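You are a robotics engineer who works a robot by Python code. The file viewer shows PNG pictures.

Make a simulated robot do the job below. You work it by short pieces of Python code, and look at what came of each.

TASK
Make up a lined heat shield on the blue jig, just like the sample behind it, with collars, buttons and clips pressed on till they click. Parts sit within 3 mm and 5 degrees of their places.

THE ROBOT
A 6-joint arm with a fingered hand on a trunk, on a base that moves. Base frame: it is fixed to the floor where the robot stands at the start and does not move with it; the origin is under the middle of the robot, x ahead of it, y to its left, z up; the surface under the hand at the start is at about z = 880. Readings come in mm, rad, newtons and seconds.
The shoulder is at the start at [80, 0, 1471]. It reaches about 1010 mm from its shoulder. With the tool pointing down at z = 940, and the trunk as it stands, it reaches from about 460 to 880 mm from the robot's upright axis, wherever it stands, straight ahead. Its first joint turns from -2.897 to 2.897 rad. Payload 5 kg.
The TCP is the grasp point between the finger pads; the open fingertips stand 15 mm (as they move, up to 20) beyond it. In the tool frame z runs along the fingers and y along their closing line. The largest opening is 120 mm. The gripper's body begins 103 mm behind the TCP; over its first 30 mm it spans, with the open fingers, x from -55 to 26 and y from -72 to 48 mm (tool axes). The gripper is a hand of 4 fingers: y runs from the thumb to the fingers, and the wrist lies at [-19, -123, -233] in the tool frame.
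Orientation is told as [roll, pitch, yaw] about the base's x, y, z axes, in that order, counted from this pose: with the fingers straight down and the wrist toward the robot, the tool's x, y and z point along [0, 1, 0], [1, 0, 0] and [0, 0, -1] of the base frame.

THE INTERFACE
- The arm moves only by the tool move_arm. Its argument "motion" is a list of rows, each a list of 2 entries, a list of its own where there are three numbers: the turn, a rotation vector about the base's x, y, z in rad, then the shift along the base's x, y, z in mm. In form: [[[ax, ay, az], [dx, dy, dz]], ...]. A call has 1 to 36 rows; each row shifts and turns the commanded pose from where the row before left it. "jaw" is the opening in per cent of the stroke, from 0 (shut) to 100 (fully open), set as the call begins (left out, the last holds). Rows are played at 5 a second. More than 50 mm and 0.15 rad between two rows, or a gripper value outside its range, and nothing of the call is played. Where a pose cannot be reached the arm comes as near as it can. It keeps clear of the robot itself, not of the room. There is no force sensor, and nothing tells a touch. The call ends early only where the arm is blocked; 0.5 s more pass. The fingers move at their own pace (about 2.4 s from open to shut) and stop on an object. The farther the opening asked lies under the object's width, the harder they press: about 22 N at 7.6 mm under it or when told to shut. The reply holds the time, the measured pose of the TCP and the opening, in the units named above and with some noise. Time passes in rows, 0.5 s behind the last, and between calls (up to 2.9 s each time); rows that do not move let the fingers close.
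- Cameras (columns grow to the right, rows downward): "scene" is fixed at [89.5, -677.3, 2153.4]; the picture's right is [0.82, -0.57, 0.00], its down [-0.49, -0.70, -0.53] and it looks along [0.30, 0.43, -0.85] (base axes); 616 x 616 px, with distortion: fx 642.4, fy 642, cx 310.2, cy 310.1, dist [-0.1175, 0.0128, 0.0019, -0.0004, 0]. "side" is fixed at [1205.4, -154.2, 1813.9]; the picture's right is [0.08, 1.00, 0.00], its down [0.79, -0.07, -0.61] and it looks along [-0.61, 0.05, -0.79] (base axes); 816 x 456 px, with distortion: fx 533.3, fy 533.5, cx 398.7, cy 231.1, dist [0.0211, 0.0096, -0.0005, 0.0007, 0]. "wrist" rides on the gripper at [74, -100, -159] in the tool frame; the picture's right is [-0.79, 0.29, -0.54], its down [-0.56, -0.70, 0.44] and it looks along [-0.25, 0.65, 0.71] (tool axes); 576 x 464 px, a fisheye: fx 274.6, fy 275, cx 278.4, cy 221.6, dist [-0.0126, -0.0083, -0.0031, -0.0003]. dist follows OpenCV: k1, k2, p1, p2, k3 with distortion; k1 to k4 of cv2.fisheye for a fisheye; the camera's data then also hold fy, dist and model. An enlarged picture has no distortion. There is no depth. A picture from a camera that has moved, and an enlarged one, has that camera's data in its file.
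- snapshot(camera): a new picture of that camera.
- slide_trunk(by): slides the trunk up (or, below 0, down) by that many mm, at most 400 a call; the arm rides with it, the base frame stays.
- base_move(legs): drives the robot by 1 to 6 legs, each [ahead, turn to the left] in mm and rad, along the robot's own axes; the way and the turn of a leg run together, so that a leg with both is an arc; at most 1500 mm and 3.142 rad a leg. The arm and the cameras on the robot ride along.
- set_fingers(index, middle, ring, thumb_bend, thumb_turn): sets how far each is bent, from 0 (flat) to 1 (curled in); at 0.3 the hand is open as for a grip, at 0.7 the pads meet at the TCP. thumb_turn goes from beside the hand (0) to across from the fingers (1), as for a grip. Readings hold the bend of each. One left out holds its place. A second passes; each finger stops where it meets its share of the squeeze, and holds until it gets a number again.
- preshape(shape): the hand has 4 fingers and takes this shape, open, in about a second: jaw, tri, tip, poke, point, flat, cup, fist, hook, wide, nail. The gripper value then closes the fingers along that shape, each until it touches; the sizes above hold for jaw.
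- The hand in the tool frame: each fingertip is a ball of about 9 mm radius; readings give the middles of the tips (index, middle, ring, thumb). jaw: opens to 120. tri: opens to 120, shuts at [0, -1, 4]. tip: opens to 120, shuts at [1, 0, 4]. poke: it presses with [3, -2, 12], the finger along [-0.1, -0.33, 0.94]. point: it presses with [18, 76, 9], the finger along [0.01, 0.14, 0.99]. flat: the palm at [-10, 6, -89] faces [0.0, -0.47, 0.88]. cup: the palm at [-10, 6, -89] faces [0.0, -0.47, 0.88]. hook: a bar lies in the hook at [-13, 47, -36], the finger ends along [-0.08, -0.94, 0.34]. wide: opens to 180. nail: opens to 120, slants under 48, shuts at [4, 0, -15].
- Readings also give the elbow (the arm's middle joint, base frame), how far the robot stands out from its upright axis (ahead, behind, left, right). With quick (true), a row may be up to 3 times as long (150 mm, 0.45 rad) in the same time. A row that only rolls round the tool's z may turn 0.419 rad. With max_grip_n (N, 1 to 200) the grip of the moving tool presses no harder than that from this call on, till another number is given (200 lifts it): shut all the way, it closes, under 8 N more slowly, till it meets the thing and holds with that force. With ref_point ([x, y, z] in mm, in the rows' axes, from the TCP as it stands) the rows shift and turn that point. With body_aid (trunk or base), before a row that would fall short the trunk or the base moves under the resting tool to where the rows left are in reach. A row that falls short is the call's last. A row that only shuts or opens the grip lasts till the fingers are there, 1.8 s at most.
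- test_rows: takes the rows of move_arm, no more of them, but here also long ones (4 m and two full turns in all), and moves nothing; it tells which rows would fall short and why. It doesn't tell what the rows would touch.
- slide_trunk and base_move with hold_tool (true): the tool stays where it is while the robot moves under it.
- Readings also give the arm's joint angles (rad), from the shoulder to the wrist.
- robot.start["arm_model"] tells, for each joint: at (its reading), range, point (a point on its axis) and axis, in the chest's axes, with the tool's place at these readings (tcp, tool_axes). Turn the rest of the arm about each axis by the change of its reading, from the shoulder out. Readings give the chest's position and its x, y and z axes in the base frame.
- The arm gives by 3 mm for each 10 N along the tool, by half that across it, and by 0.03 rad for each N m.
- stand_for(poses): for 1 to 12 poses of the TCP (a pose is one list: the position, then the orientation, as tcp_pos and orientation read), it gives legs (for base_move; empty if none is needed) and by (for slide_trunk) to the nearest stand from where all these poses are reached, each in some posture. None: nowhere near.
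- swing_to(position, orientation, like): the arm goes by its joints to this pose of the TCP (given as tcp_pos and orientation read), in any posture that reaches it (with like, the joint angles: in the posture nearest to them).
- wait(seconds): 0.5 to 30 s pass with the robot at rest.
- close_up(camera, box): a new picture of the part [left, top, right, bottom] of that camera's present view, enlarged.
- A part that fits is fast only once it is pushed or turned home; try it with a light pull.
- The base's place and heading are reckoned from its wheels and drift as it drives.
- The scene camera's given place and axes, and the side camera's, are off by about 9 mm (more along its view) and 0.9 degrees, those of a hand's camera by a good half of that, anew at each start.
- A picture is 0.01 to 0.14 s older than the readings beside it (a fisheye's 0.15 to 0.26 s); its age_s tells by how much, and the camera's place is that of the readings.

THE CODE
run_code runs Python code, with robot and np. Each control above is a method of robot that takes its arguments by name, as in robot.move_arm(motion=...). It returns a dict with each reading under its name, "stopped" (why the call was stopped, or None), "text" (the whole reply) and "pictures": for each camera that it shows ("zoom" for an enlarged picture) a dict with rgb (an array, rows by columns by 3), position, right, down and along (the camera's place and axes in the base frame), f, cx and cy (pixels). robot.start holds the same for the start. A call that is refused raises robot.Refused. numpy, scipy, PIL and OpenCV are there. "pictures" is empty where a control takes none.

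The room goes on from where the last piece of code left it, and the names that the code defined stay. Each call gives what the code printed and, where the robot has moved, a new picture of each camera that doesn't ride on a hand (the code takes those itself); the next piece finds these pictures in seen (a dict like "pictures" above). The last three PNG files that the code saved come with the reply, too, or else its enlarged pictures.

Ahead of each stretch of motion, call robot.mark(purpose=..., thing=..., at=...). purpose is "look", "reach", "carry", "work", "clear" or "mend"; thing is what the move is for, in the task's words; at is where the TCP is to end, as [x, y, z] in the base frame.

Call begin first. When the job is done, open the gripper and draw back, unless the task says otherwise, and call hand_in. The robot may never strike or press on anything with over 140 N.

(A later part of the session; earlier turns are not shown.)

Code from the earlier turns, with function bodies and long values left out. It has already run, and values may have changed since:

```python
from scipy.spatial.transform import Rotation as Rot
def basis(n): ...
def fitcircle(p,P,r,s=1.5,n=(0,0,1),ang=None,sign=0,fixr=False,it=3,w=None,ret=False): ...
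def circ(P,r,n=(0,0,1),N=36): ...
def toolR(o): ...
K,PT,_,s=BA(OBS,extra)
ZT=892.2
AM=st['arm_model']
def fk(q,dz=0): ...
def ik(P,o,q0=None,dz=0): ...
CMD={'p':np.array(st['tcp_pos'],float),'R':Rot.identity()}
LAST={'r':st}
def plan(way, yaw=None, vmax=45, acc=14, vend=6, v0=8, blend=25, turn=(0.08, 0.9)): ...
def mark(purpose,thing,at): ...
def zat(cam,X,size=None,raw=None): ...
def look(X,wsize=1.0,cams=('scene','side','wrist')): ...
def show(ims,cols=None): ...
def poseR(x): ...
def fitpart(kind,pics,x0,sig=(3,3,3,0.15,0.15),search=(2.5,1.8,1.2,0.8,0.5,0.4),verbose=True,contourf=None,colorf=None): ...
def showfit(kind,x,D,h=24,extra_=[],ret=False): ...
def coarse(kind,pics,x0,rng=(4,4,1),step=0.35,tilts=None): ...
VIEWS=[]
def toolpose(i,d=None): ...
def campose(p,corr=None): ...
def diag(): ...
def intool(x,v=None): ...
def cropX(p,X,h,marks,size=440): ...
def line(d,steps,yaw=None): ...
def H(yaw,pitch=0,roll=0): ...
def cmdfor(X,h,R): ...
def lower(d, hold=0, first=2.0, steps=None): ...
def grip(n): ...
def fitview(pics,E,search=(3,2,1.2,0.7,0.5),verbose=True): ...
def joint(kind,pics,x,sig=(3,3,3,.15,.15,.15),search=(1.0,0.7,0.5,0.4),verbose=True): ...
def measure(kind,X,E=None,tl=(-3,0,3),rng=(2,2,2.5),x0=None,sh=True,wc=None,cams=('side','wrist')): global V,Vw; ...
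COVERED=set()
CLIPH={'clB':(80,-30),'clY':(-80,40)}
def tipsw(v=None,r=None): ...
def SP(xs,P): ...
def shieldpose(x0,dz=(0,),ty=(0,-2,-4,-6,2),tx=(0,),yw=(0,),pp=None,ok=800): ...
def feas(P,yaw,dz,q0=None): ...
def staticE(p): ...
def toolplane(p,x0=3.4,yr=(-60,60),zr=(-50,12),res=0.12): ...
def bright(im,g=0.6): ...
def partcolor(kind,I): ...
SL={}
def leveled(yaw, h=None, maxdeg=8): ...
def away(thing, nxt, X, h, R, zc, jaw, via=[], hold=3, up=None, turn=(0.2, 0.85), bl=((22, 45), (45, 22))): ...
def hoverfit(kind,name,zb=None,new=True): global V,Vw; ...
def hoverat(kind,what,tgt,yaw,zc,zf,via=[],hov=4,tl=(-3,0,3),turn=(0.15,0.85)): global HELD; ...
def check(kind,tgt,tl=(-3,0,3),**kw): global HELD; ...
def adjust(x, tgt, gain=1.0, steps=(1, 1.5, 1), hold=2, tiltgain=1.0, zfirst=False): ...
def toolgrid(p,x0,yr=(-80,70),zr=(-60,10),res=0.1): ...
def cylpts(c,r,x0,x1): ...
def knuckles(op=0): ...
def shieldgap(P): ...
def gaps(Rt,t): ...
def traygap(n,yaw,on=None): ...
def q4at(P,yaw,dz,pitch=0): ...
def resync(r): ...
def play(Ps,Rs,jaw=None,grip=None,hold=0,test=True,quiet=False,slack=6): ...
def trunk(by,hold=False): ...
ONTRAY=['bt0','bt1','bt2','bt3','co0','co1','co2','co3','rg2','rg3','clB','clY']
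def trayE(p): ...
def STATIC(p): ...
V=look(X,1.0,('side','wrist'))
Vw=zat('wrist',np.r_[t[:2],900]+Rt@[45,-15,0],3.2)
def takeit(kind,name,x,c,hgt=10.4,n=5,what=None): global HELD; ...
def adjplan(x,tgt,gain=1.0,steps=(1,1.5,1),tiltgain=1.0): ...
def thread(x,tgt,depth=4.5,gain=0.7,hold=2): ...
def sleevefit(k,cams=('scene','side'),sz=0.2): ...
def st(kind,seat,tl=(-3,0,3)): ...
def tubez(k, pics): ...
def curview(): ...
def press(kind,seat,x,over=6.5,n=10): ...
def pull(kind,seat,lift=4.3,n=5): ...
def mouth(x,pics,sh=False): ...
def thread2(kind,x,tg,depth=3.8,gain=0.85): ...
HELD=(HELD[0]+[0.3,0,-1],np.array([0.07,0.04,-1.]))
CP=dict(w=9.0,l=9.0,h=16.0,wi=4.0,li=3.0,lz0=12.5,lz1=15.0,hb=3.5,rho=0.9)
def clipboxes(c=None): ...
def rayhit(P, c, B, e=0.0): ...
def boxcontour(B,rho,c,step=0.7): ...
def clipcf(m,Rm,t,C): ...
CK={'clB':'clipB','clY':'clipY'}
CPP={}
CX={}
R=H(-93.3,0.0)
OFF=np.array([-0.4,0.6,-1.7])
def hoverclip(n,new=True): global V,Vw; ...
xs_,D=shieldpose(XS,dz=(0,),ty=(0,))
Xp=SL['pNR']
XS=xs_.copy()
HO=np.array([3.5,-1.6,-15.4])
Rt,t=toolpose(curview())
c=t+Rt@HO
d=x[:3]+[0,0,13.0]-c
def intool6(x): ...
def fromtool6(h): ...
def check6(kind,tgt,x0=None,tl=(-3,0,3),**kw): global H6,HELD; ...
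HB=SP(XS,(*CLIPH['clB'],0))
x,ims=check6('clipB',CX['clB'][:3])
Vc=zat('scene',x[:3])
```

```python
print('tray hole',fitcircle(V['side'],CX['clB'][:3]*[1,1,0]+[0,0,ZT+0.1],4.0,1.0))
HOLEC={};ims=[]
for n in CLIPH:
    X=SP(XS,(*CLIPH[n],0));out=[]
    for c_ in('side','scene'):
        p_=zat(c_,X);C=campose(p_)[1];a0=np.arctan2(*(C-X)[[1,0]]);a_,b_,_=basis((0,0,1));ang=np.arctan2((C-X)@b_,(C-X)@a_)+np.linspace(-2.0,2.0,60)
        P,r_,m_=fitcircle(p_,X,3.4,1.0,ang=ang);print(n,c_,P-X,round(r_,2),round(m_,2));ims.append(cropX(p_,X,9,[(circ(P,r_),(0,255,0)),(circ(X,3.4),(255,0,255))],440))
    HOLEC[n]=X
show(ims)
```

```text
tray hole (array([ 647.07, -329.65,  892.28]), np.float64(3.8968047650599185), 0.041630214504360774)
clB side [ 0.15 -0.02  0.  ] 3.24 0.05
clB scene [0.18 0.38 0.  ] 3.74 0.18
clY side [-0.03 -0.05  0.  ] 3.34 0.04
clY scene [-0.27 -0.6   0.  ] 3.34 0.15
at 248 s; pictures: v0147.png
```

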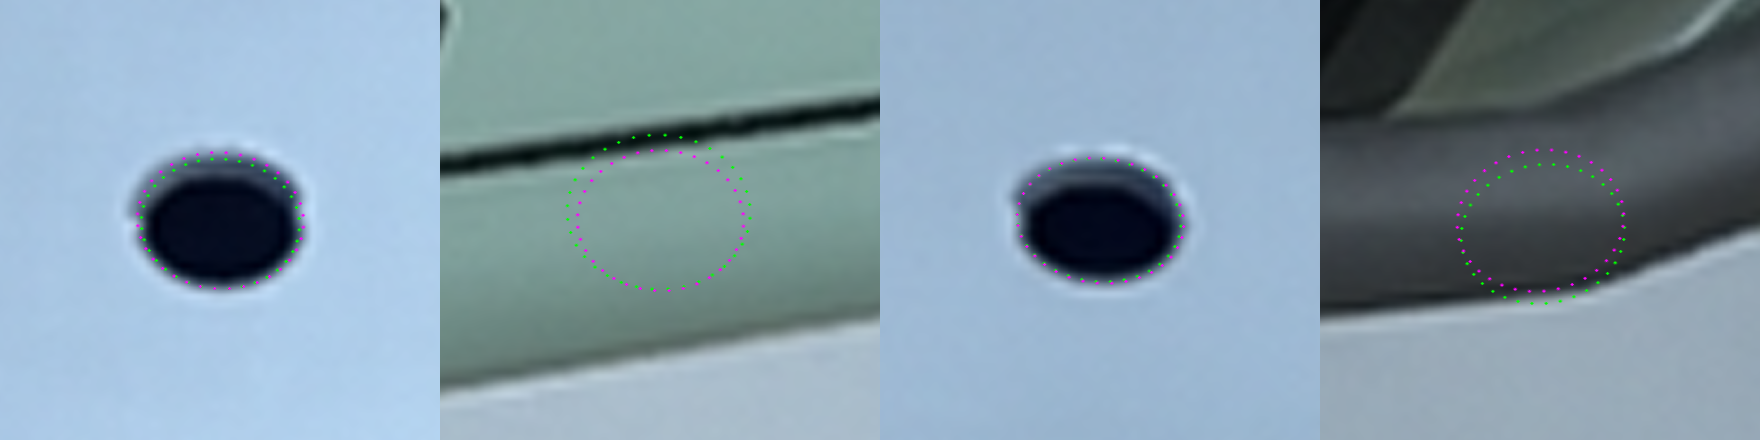

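```python
ONTRAY.remove('clB');SKIP=set();COVERED.add('clB')
def handR(h6,yawpart):
    # hand orientation (relative to the straight-down pose) that stands the held part upright at this heading
    return Rot.from_matrix(Rot.from_euler('z',yawpart).as_matrix()@h6[1].T@toolR([0,0,0]).T)
R=handR(H6,XS[5]);print(R.as_euler('xyz',degrees=True));tg=HOLEC['clB']+[-0.1,0,0]
T=cmdfor(tg+[0,0,13],H6[0],R);p0=CMD['p']
Ps,Rs=plan([[p0[0],p0[1],952],[T[0],T[1],952],T],R,blend=[(25,45),(40,18)],v0=8,acc=12,vend=3,turn=(0.15,0.8))
r=play(Ps,Rs,hold=3)
x,ims=check6('clipB',tg);show(ims+[bright(cropX(V['side'],tg,30,[],580))])
```

```text
[ -1.04  -3.26 -95.41]
t 251.3 stop None tcp [565.8, -50.8, 917.6] meas-cmd [-0.03  1.94 -1.23] ori [-0.022, -0.055, -1.665] w 11.3 chestz 1559.5
   tips [[5.1, 12.7, -14.1], [-11.1, -3.2, -68.5], [-33.3, -5.3, -78.2], [3.8, -18.9, -17.2]] bend [0.74, 1.0, 1.0, 0.48, 1.0]
view 103 d [ 2.34  1.68  1.25 -0.38  1.    0.42] n 396 inl 350 med 0.09 sd [0.09 0.09 0.18]
clipB pos [569.43 -48.04 919.89] tilt [-1.05  0.34 -3.56] n [95, 99] inl 177 med 0.06 sd [0.18 0.09 0.26] view moved [ 0.22  0.02 -0.3 ]
true-cmd [-0.54  1.83 -1.38] read-cmd [-0.03  1.94 -1.23] fk-cmd [-0.4   1.76 -0.16] rot true-cmd [1.89 1.54 1.26] q [-0.175, 0.283, 0.0, 1.3, -0.681, -1.766, 1.758]
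in tool (array([ 3.8 , -3.1 , -2.69]), array([-0.02,  0.04, -1.  ]))
ERR [ 0.6   2.12 13.73] tilt/yaw [-1.05  0.34 -3.56] hand dz 0.32
at 251 s; pictures: scene, side, v0148.png
```

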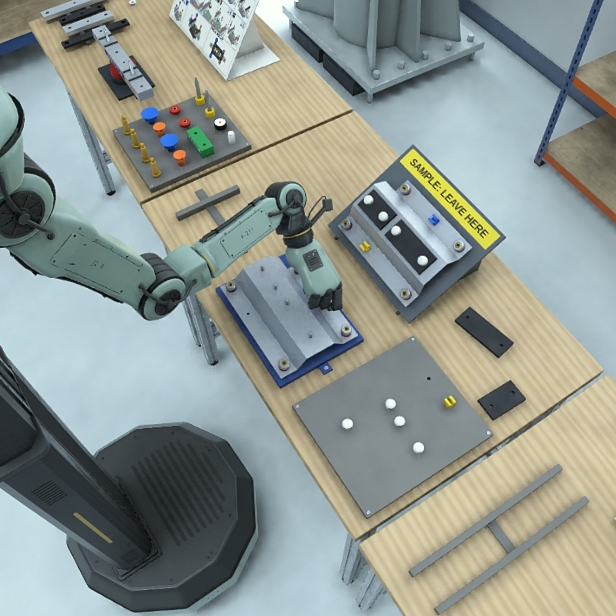

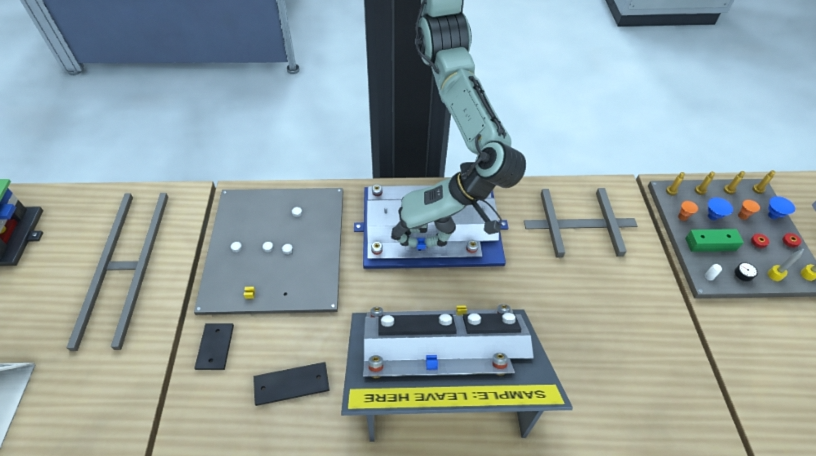

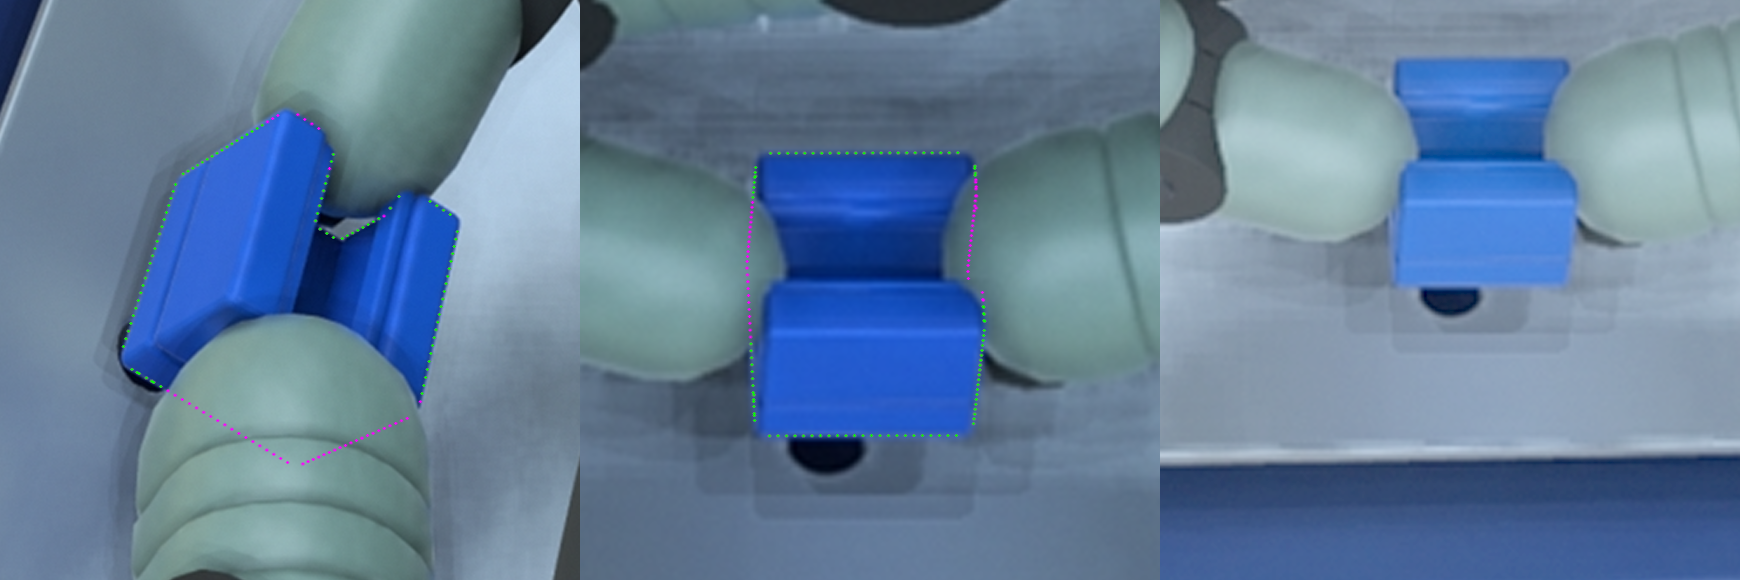

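```python
r=play(*adjplan(x,tg+[0,0,10.7],gain=0.85,tiltgain=0.7),hold=2,test=False,quiet=True)
x,ims=check6('clipB',tg);show(ims)
```

```text
view 104 d [-3.06  1.42  1.21  0.2   0.5  -0.21] n 378 inl 338 med 0.08 sd [0.09 0.12 0.19]
clipB pos [569.37 -50.37 916.46] tilt [-0.64  0.36 -3.57] n [97, 99] inl 188 med 0.04 sd [0.18 0.09 0.26] view moved [ 0.06 -0.01 -0.11]
true-cmd [-0.19  1.16 -2.07] read-cmd [-0.33  1.41 -1.95] fk-cmd [-0.19  1.48 -0.46] rot true-cmd [-3.24  1.31  1.22] q [-0.168, 0.278, 0.0, 1.299, -0.674, -1.752, 1.761]
in tool (array([ 3.89, -3.23, -3.  ]), array([-0.01,  0.04, -1.  ]))
ERR [ 0.55 -0.2  10.3 ] tilt/yaw [-0.64  0.36 -3.57] hand dz -0.37
at 253 s; pictures: scene, side, v0149.png
```

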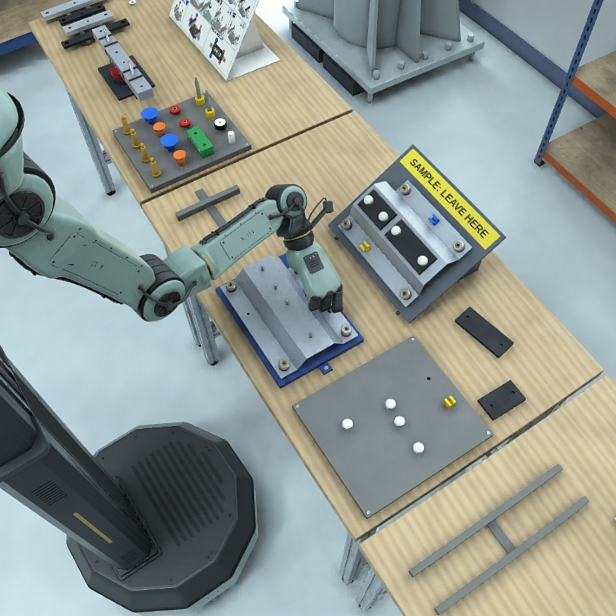

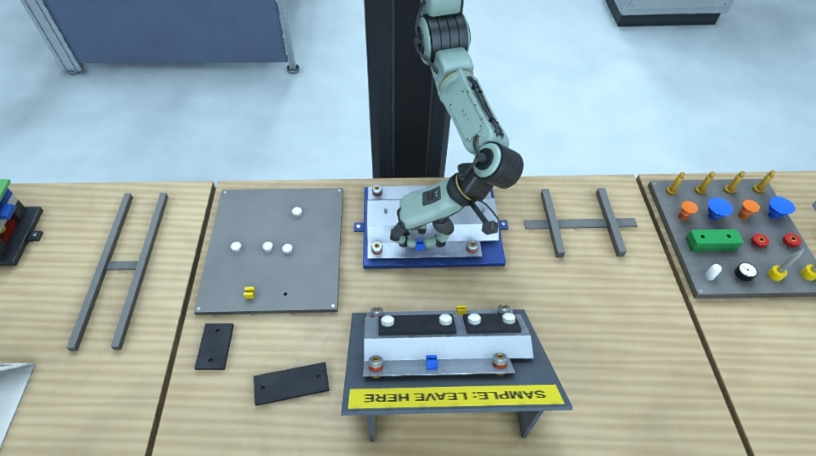

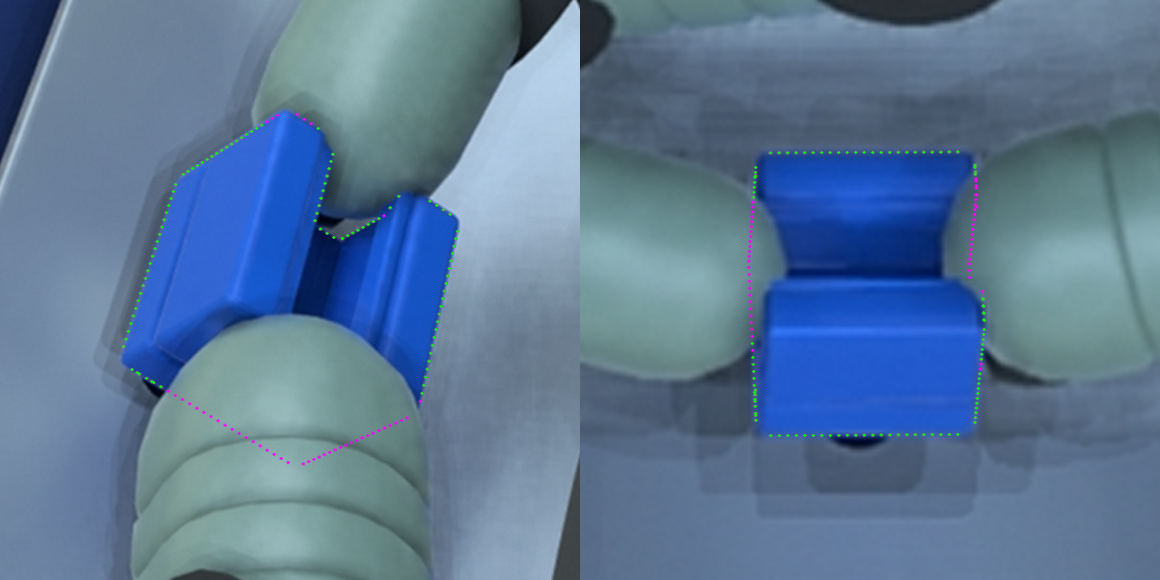

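```python
p0=CMD['p'];d=np.array([-0.45,0.25,0])
r=play([p0+d+[0,0,-z] for z in(0.6,2.2,4,5.8)],[CMD['R']]*4,hold=2,test=False)
x,ims=check6('clipB',tg,tl=(-5,0,5));show(ims)
```

```text
t 253.9 stop None tcp [564.2, -52.6, 907.6] meas-cmd [-0.68  1.66 -2.35] ori [-0.017, -0.048, -1.663] w 11.3 chestz 1559.9
   tips [[5.4, 13.4, -15.4], [-11.1, -3.2, -68.5], [-33.3, -5.3, -78.2], [3.8, -18.9, -17.2]] bend [0.74, 1.0, 1.0, 0.48, 1.0]
view 105 d [-3.88  1.03  1.43 -0.29 -0.37 -0.49] n 360 inl 324 med 0.08 sd [0.15 0.39 0.31]
clipB pos [568.93 -49.89 911.05] tilt [-0.83  0.95 -3.78] n [98, 97] inl 178 med 0.04 sd [0.19 0.09 0.28] view moved [ 0.2   0.29 -0.05]
true-cmd [-0.63  0.66 -2.44] read-cmd [-0.68  1.66 -2.35] fk-cmd [-1.    1.05 -0.75] rot true-cmd [-4.1   0.61  1.4 ] q [-0.168, 0.278, 0.0, 1.281, -0.672, -1.74, 1.772]
in tool (array([ 4.26, -3.96, -3.79]), array([-0.  ,  0.03, -1.  ]))
ERR [0.11 0.27 4.88] tilt/yaw [-0.83  0.95 -3.78] hand dz -0.74
at 254 s; pictures: scene, side, v0150.png
```

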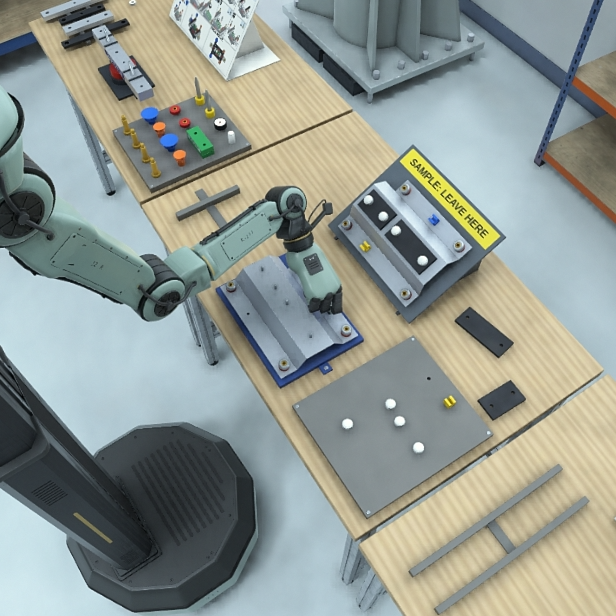

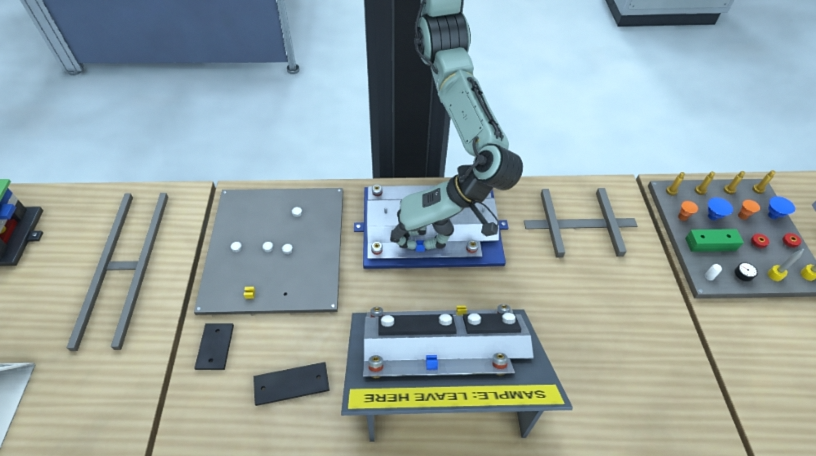

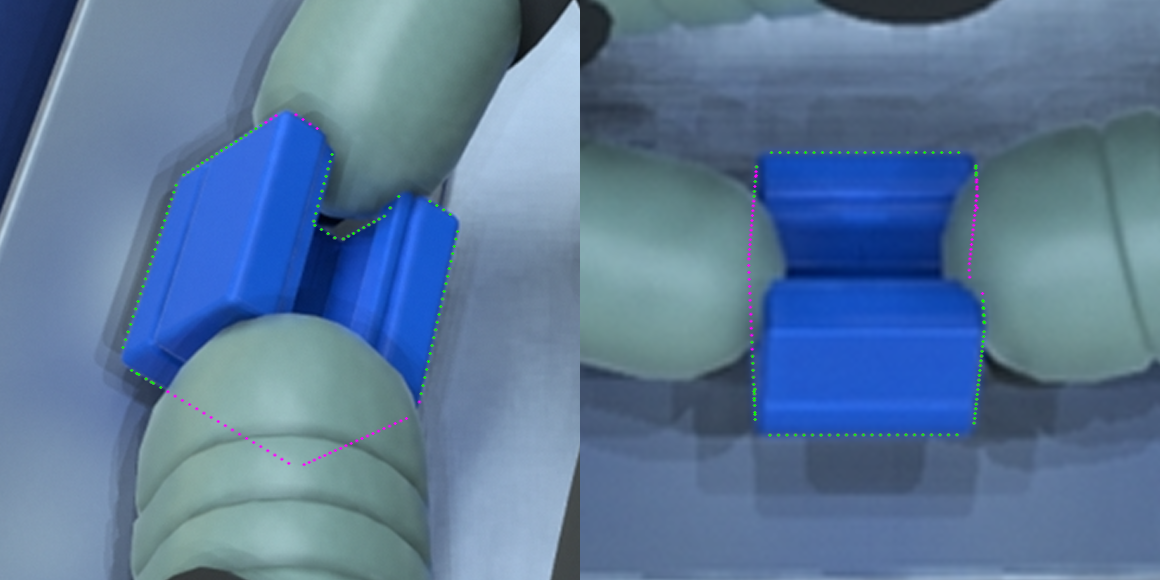

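```python
mark('work','blue clip',CMD['p']+[0,0,-4.9])
r=lower([0,-0.1,-5.3],hold=1,steps=[2,2,1.3])
H6=(np.array([3.9,-3.2,-3.1]),H6[1])
x,ims=check6('clipB',tg,tl=(-3,0,3));print(tipsw()-tg);show(ims)
```

```text
t 254.9 stop None tcp [565.5, -53.5, 905.0] meas-cmd [0.62 0.86 0.35] ori [-0.017, -0.048, -1.663] w 11.4 chestz 1559.9
   tips [[5.1, 12.0, -14.6], [-11.1, -3.2, -68.5], [-33.3, -5.3, -78.2], [3.8, -18.9, -17.2]] bend [0.74, 1.0, 1.0, 0.48, 1.0]
view 106 d [-3.72  1.36  1.85 -0.68 -0.61  0.25] n 345 inl 310 med 0.09 sd [0.15 0.41 0.3 ]
clipB pos [568.94 -50.53 907.21] tilt [-0.51 -0.59 -3.48] n [97, 96] inl 183 med 0.05 sd [0.19 0.1  0.28] view moved [ 0.28  0.23 -0.27]
true-cmd [-0.62  0.15 -0.96] read-cmd [0.62 0.86 0.35] fk-cmd [-1.49  0.31 -0.49] rot true-cmd [-4.34  0.49  1.89] q [-0.166, 0.279, 0.0, 1.265, -0.67, -1.728, 1.778]
in tool (array([ 4.27, -3.93, -3.78]), array([-0.03,  0.04, -1.  ]))
ERR [ 0.12 -0.36  1.05] tilt/yaw [-0.51 -0.59 -3.48] hand dz 0.74
[[ -0.31 -15.78  12.61]
 [-13.97   3.35  65.96]
 [-35.69   7.96  75.89]
 [  1.3   15.19  13.74]]
at 255 s; pictures: scene, side, v0151.png
```

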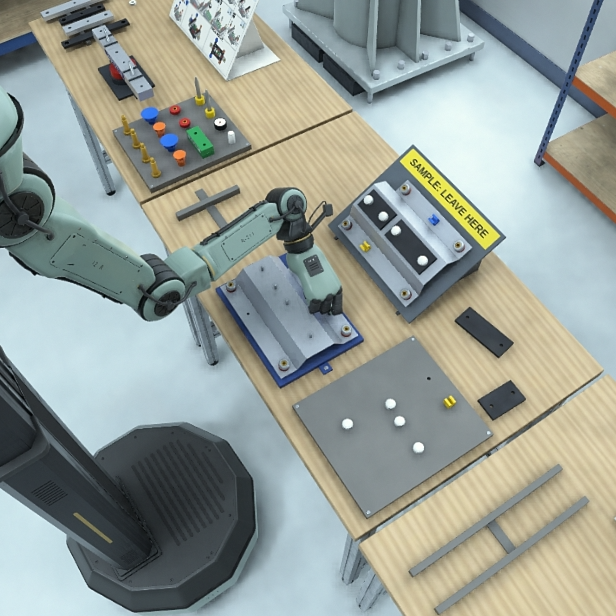

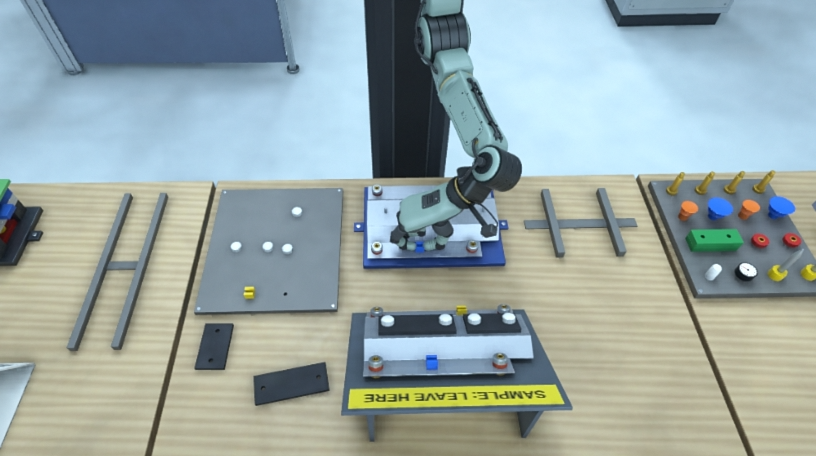

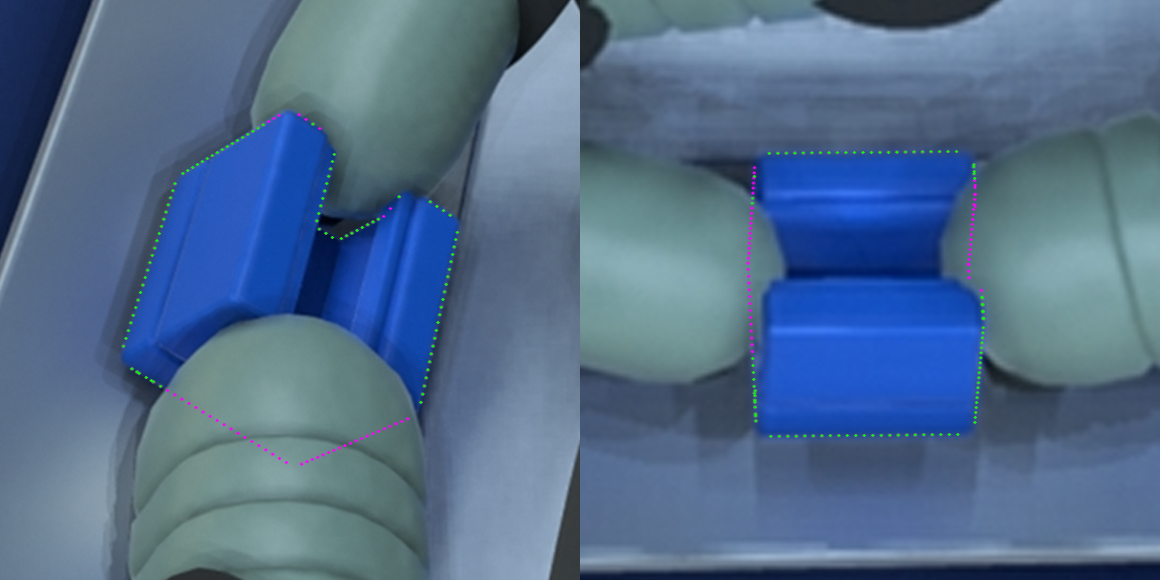

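```python
p0=CMD['p'];r=play([p0+[0,0,-z] for z in(1.5,3.5,5.8)],[CMD['R']]*3,jaw=0,grip=14,hold=1,test=False)
x,ims=check6('clipB',tg,x0=np.r_[tg[:2],tg[2]+0.4,0,0,XS[5]],tl=(-2,0,2));print(tipsw()-tg);show(ims)
```

```text
t 255.9 stop None tcp [564.4, -52.7, 902.3] meas-cmd [-0.48  1.66  3.45] ori [-0.015, -0.043, -1.667] w 11.5 chestz 1558.7
   tips [[5.1, 12.0, -14.6], [-11.1, -3.2, -68.5], [-33.3, -5.3, -78.2], [3.8, -18.9, -17.2]] bend [0.74, 1.0, 1.0, 0.48, 1.0]
view 107 d [-3.4  -2.56  0.72 -0.09 -0.51  0.34] n 339 inl 298 med 0.09 sd [0.19 0.49 0.37]
clipB pos [568.9  -50.31 906.53] tilt [ 0.15 -0.91 -3.42] n [97, 104] inl 190 med 0.04 sd [0.19 0.09 0.29] view moved [ 0.16  0.12 -0.19]
true-cmd [-0.43  0.36  3.69] read-cmd [-0.48  1.66  3.45] fk-cmd [0.22 0.15 3.01] rot true-cmd [-3.86 -3.23  0.76] q [-0.164, 0.283, 0.0, 1.257, -0.667, -1.723, 1.784]
in tool (array([ 4.03, -3.9 , -4.22]), array([-0.03,  0.05, -1.  ]))
ERR [ 0.08 -0.15  0.36] tilt/yaw [ 0.15 -0.91 -3.42] hand dz 5.39
[[ -0.18 -15.59  11.47]
 [-14.02   3.53  64.78]
 [-35.77   8.16  74.63]
 [  1.46  15.38  12.62]]
at 256 s; pictures: scene, side, v0152.png
```

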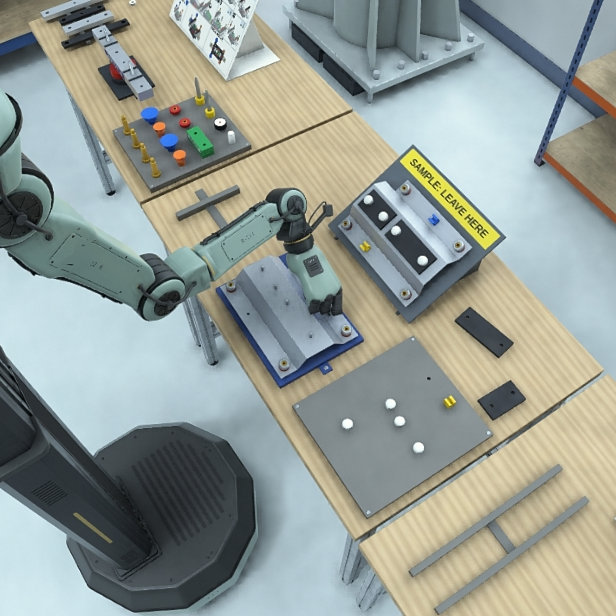

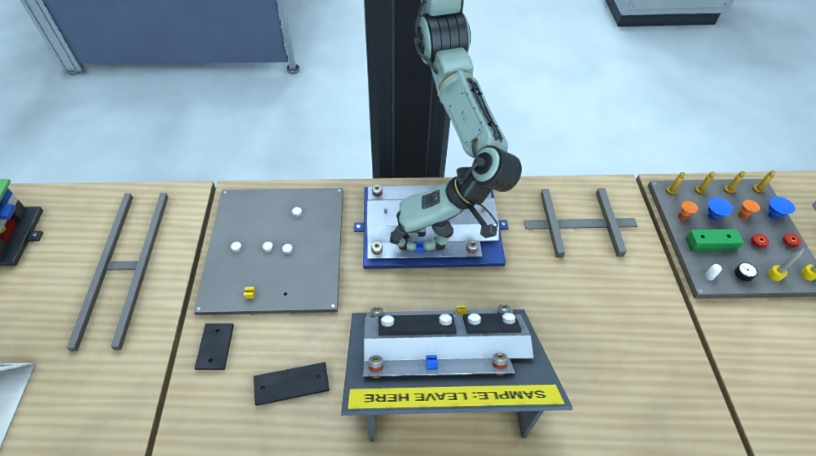

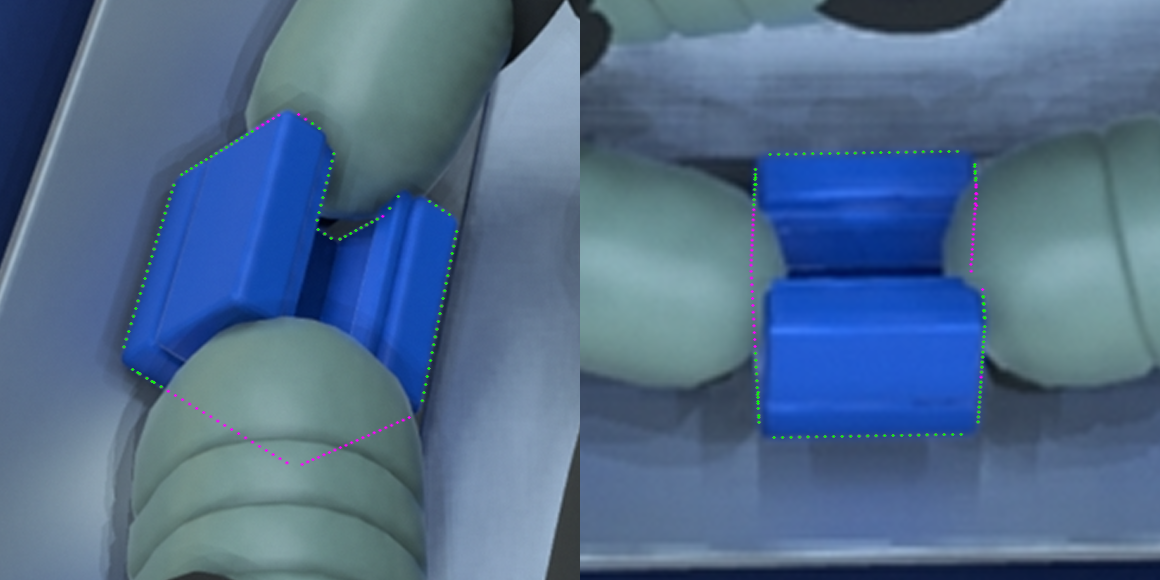

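```python
def pull6(kind,tg,lift=4.3,n=7):
    Rt,t=toolpose(curview());d=(t[2]-CMD['p'][2]-OFF[2])+lift;p0=CMD['p']
    play([p0+[0,0,d*u] for u in(0.3,0.6,0.85,1)],[CMD['R']]*4,jaw=0,grip=n,hold=2,test=False,slack=12)
    return check6(kind,tg,x0=np.r_[tg[:2],tg[2]+1.5,0,0,XS[5]],tl=(-2,0,2))
x,ims=pull6('clipB',tg)
xs_,D=shieldpose(XS,dz=(0,),ty=(0,));print('flange rise at the clip',SP(xs_,(*CLIPH['clB'],0))-SP(XS,(*CLIPH['clB'],0)));show(ims)
```

```text
t 257.2 stop None tcp [566.2, -52.9, 907.8] meas-cmd [ 1.32  1.46 -0.74] ori [-0.018, -0.042, -1.666] w 10.1 chestz 1558.9
   tips [[5.2, 10.9, -14.8], [-11.1, -3.2, -68.5], [-33.3, -5.3, -78.2], [3.4, -19.8, -16.1]] bend [0.75, 1.0, 1.0, 0.48, 1.0]
view 108 d [ 1.16  2.58 -2.23  0.2  -0.95 -1.25] n 347 inl 290 med 0.11 sd [0.19 0.5  0.41]
clipB pos [569.5  -50.26 909.22] tilt [ 0.46 -1.42 -3.6 ] n [96, 98] inl 186 med 0.04 sd [0.21 0.1  0.31] view moved [-0.03  0.29  0.53]
true-cmd [ 0.13  0.03 -2.06] read-cmd [ 1.32  1.46 -0.74] fk-cmd [-0.38  0.54 -1.25] rot true-cmd [ 2.13  3.28 -2.4 ] q [-0.164, 0.281, 0.0, 1.276, -0.667, -1.738, 1.77]
in tool (array([ 4.02, -4.37, -2.99]), array([-0.04,  0.05, -1.  ]))
ERR [ 0.68 -0.09  3.06] tilt/yaw [ 0.46 -1.42 -3.6 ] hand dz -0.36
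pose [491.27 -16.16 907.41] [ 0.   -0.83 -2.95] n [290, 278, 347] inl 666 med 0.15 sd [0.03 0.05 0.06] [0.04 0.04 0.02]
score 595
flange rise at the clip [ 0.69 -0.08  2.37]
at 257 s; pictures: scene, side, v0153.png
```

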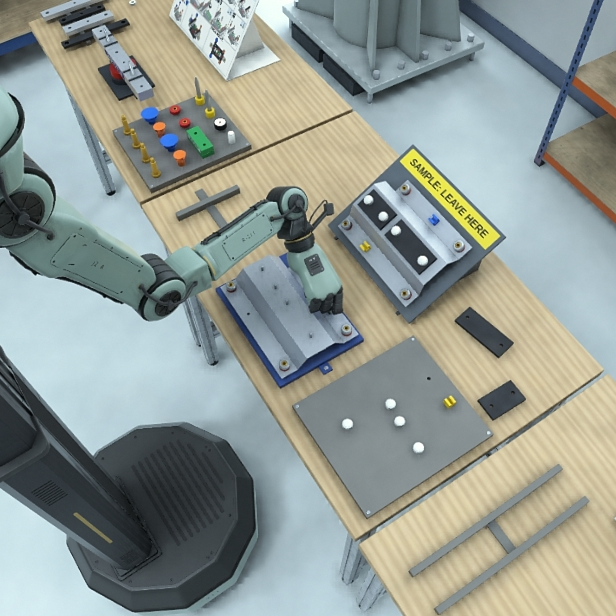

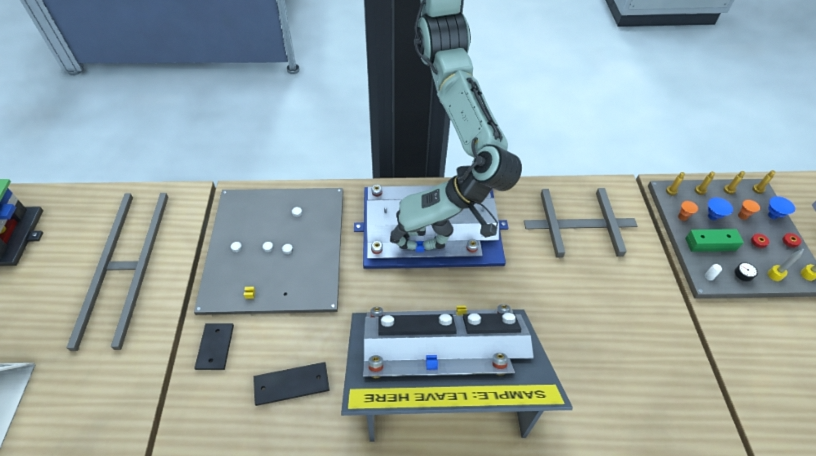

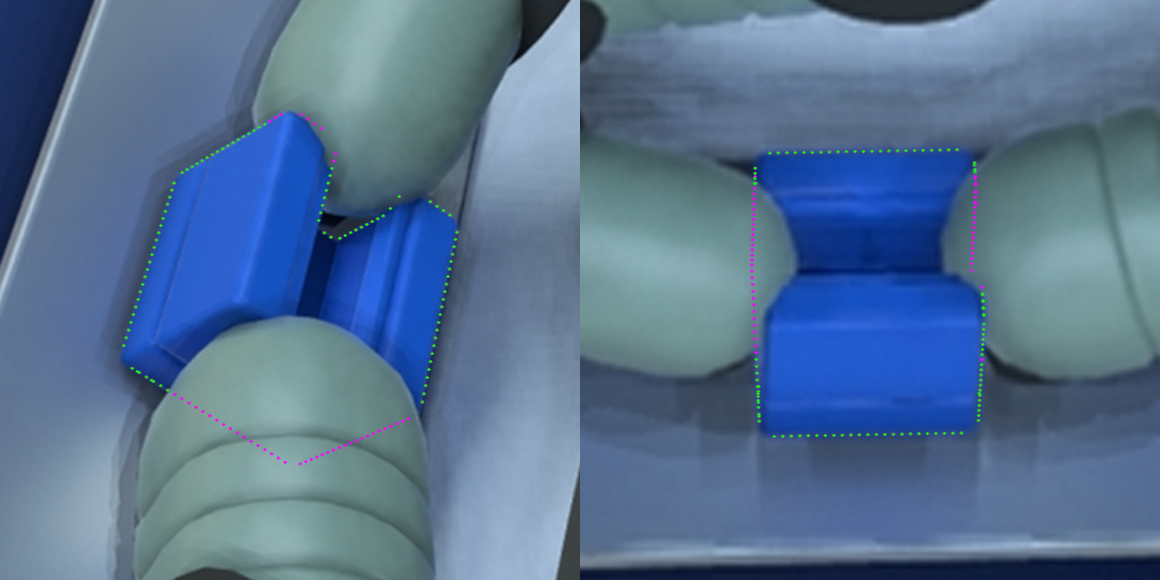

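```python
r=play(*line([-0.3,0,-3.7],[2.2,1.5]),test=False,quiet=True)
def qq(P,o,dz):
    q=np.array(AM['at'])
    for u in(.3,.6,1): q,c=ik(np.array(P,float),np.radians([o[0],o[1],o[2]*u]),q,dz)
    return q.round(2),round(fk(q,dz)[2][3][0]),c<1e-8
for dz in(89,70,50,30):
    print(dz,'pick',qq([639.5,-401,890],(0,0,-93.3),dz),'above',qq([639.5,-401,945],(0,0,-93.3),dz))
    for z in(900,920,940): print('    place',z,qq([409.5,27,z],(-1,-3,-95.4),dz),qq([409.5,27,z],(0,0,-93.3),dz)[0][5])
```

```text
89 pick (array([ 0.47,  0.86,  0.  ,  0.21, -0.76, -0.93,  1.59]), 376, np.False_) above (array([ 0.47,  0.67,  0.  ,  0.76, -0.63, -1.22,  1.32]), 331, np.True_)
    place 900 (array([-0.46, -0.03,  0.  ,  1.65, -0.62, -1.96,  1.98]), 101, np.True_) -1.92
    place 920 (array([-0.46, -0.04,  0.  ,  1.71, -0.64, -2.01,  1.94]), 101, np.True_) -1.97
    place 940 (array([-0.46, -0.04,  0.  ,  1.77, -0.66, -2.06,  1.9 ]), 101, np.True_) -2.01
70 pick (array([ 0.47,  0.74,  0.  ,  0.52, -0.68, -1.08,  1.44]), 349, np.True_) above (array([ 0.47,  0.65,  0.  ,  0.85, -0.62, -1.27,  1.28]), 327, np.True_)
    place 900 (array([-0.46, -0.04,  0.  ,  1.71, -0.64, -2.01,  1.94]), 101, np.True_) -1.96
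    place 920 (array([-0.46, -0.04,  0.  ,  1.76, -0.65, -2.06,  1.9 ]), 101, np.True_) -2.01
    place 940 (array([-0.46, -0.03,  0.  ,  1.82, -0.67, -2.1 ,  1.86]), 102, np.True_) -2.06
50 pick (array([ 0.47,  0.69,  0.  ,  0.67, -0.65, -1.16,  1.36]), 337, np.True_) above (array([ 0.47,  0.64,  0.  ,  0.93, -0.6 , -1.33,  1.24]), 324, np.True_)
    place 900 (array([-0.46, -0.04,  0.  ,  1.76, -0.65, -2.06,  1.9 ]), 101, np.True_) -2.01
    place 920 (array([-0.46, -0.03,  0.  ,  1.82, -0.67, -2.1 ,  1.86]), 102, np.True_) -2.06
    place 940 (array([-0.46, -0.03,  0.  ,  1.87, -0.7 , -2.15,  1.82]), 105, np.True_) -2.1
30 pick (array([ 0.47,  0.66,  0.  ,  0.78, -0.63, -1.23,  1.31]), 330, np.True_) above (array([ 0.47,  0.63,  0.  ,  1.  , -0.6 , -1.38,  1.2 ]), 322, np.True_)
    place 900 (array([-0.46, -0.03,  0.  ,  1.82, -0.67, -2.1 ,  1.86]), 102, np.True_) -2.06
    place 920 (array([-0.46, -0.03,  0.  ,  1.87, -0.7 , -2.15,  1.82]), 105, np.True_) -2.1
    place 940 (array([-0.46, -0.02,  0.  ,  1.92, -0.72, -2.19,  1.77]), 108, np.True_) -2.15
at 258 s; pictures: scene, side
```

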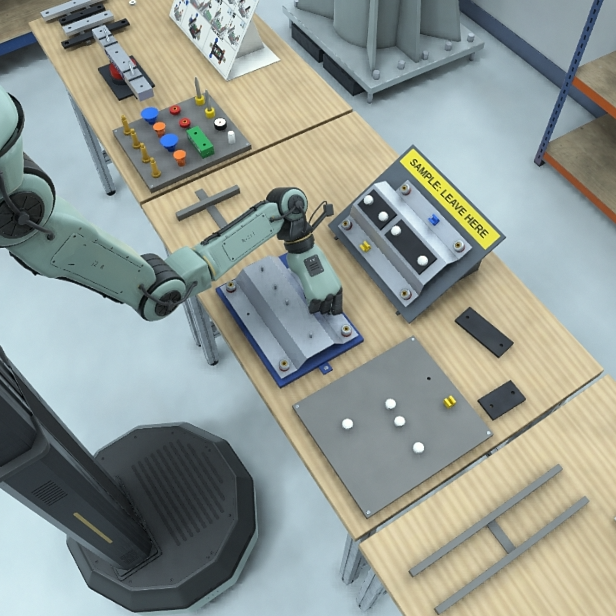

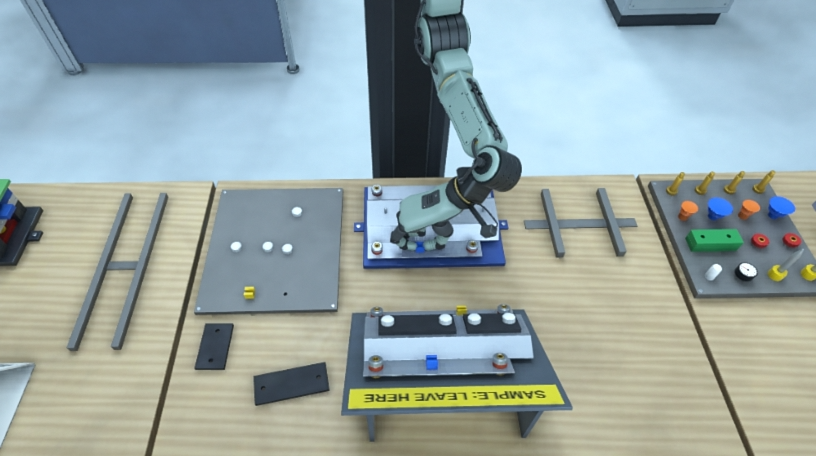

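```python
for ro in(5,7,9):
    print(ro,'pick',qq([640.5,-401,890],(ro,0,-93.3),89))
    for z in(900,920,940): print('    place',z,qq([411,27,z],(ro-1,-3,-95.4),89),qq([411,27,z],(ro,0,-93.3),89)[0][5])
    print('    via',[qq([411,y,940],(ro-1,-3,-95.4),89)[:2] for y in(-160,-100,-50)])
```

```text
5 pick (array([ 0.48,  0.69,  0.  ,  0.55, -0.67, -0.98,  1.49]), 334, np.True_)
    place 900 (array([-0.49, -0.07,  0.  ,  1.68, -0.65, -1.91,  2.05]), 87, np.True_) -1.86
    place 920 (array([-0.49, -0.07,  0.  ,  1.74, -0.66, -1.96,  2.01]), 86, np.True_) -1.91
    place 940 (array([-0.49, -0.07,  0.  ,  1.8 , -0.68, -2.01,  1.97]), 87, np.True_) -1.96
    via [(array([ 0.07, -0.17,  0.  ,  1.9 , -0.7 , -1.65,  1.53]), 47), (array([-0.12, -0.17,  0.  ,  1.89, -0.71, -1.77,  1.68]), 49), (array([-0.28, -0.15,  0.  ,  1.87, -0.71, -1.87,  1.8 ]), 59)]
7 pick (array([ 0.49,  0.65,  0.  ,  0.62, -0.66, -0.98,  1.48]), 323, np.True_)
    place 900 (array([-0.5 , -0.09,  0.  ,  1.69, -0.66, -1.89,  2.08]), 81, np.True_) -1.84
    place 920 (array([-0.5 , -0.09,  0.  ,  1.76, -0.67, -1.94,  2.04]), 80, np.True_) -1.89
    place 940 (array([-0.5 , -0.09,  0.  ,  1.81, -0.68, -1.99,  2.  ]), 81, np.True_) -1.93
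    via [(array([ 0.07, -0.19,  0.  ,  1.91, -0.7 , -1.61,  1.56]), 39), (array([-0.13, -0.19,  0.  ,  1.91, -0.71, -1.74,  1.71]), 41), (array([-0.29, -0.16,  0.  ,  1.88, -0.71, -1.85,  1.83]), 52)]
9 pick (array([ 0.49,  0.61,  0.  ,  0.68, -0.64, -0.96,  1.48]), 313, np.True_)
    place 900 (array([-0.52, -0.1 ,  0.  ,  1.71, -0.67, -1.87,  2.11]), 76, np.True_) -1.82
    place 920 (array([-0.52, -0.11,  0.  ,  1.77, -0.68, -1.92,  2.07]), 75, np.True_) -1.87
    place 940 (array([-0.52, -0.11,  0.  ,  1.82, -0.69, -1.97,  2.03]), 75, np.True_) -1.91
    via [(array([ 0.07, -0.21,  0.  ,  1.92, -0.7 , -1.58,  1.58]), 31), (array([-0.13, -0.21,  0.  ,  1.92, -0.72, -1.71,  1.74]), 33), (array([-0.3 , -0.18,  0.  ,  1.9 , -0.72, -1.82,  1.86]), 45)]
at 258 s; pictures: none, as the robot has not moved
```

```python
R=H(-94.8,-1.5,7);SKIP={'clY'}
r=away('blue clip','yellow clip',np.r_[PT['clY'][:2],ZT+13.5+9],HO,R,948,25,turn=(0.25,0.8),bl=((16,40),(40,22)))
x,c,ims=hoverclip('clY')
xs_,D=shieldpose(XS,dz=(0,),ty=(0,));print(xs_[:3]-XS[:3],np.degrees(xs_[3:]-XS[3:]))
Xp=SP(xs_,(*CLIPH['clB'],0));pb=[zat('side',Xp+[0,0,8])];xb,D=fitpart('clipB',pb,np.r_[Xp+[0,0,0.2],0,0,xs_[5]],sig=(1,1,.1,.02,.02,.1),search=(1,0.7,0.5));print(xb[:3]-Xp)
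show(ims+showfit('clipB',xb,D,ret=True))
```

```text
view 109 d [ 1.93  2.93  1.83  0.73  0.1  -0.35] n 229 inl 177 med 0.13 sd [0.09 0.14 0.14]
clipY pos [ 643.11 -399.6   892.34] tilt deg [-0.03 -0.02 -3.22] n [138] inl 137 med 0.04 sd [0.05 0.04 0.01] [0.11 0.11 0.31]
clipY pos [ 643.07 -399.61  892.34] tilt [-0.03 -0.09 -3.15] n [107, 139] inl 234 med 0.04 sd [0.05 0.04 0.02] view moved [ 0.26  0.09 -0.19]
true-cmd [ 0.81  0.91 -2.38] read-cmd [ 0.8   1.6  -2.22] fk-cmd [ 0.23  1.26 -1.74] rot true-cmd [1.23 4.97 2.53] q [0.471, 0.646, 0.0, 0.641, -0.689, -1.016, 1.511]
pinch - part [ 1.36  0.38 21.65] tips [2.5, 24.8, -14.6] [3.1, -25.0, -17.0]
pose [490.63 -15.98 906.17] [ 0.03  0.04 -2.94] n [196, 161, 500] inl 634 med 0.15 sd [0.03 0.05 0.06] [0.04 0.04 0.02]
score 560
[-0.07 -0.19  0.01] [-0.01  0.05  0.23]
clipB pos [568.66 -50.05 906.31] tilt deg [ 0.15 -0.18 -3.51] n [152] inl 151 med 0.06 sd [0.16 0.05 0.1 ] [0.32 1.   0.26]
[-0.33 -0.    0.2 ]
at 263 s; pictures: scene, side, v0154.png
```

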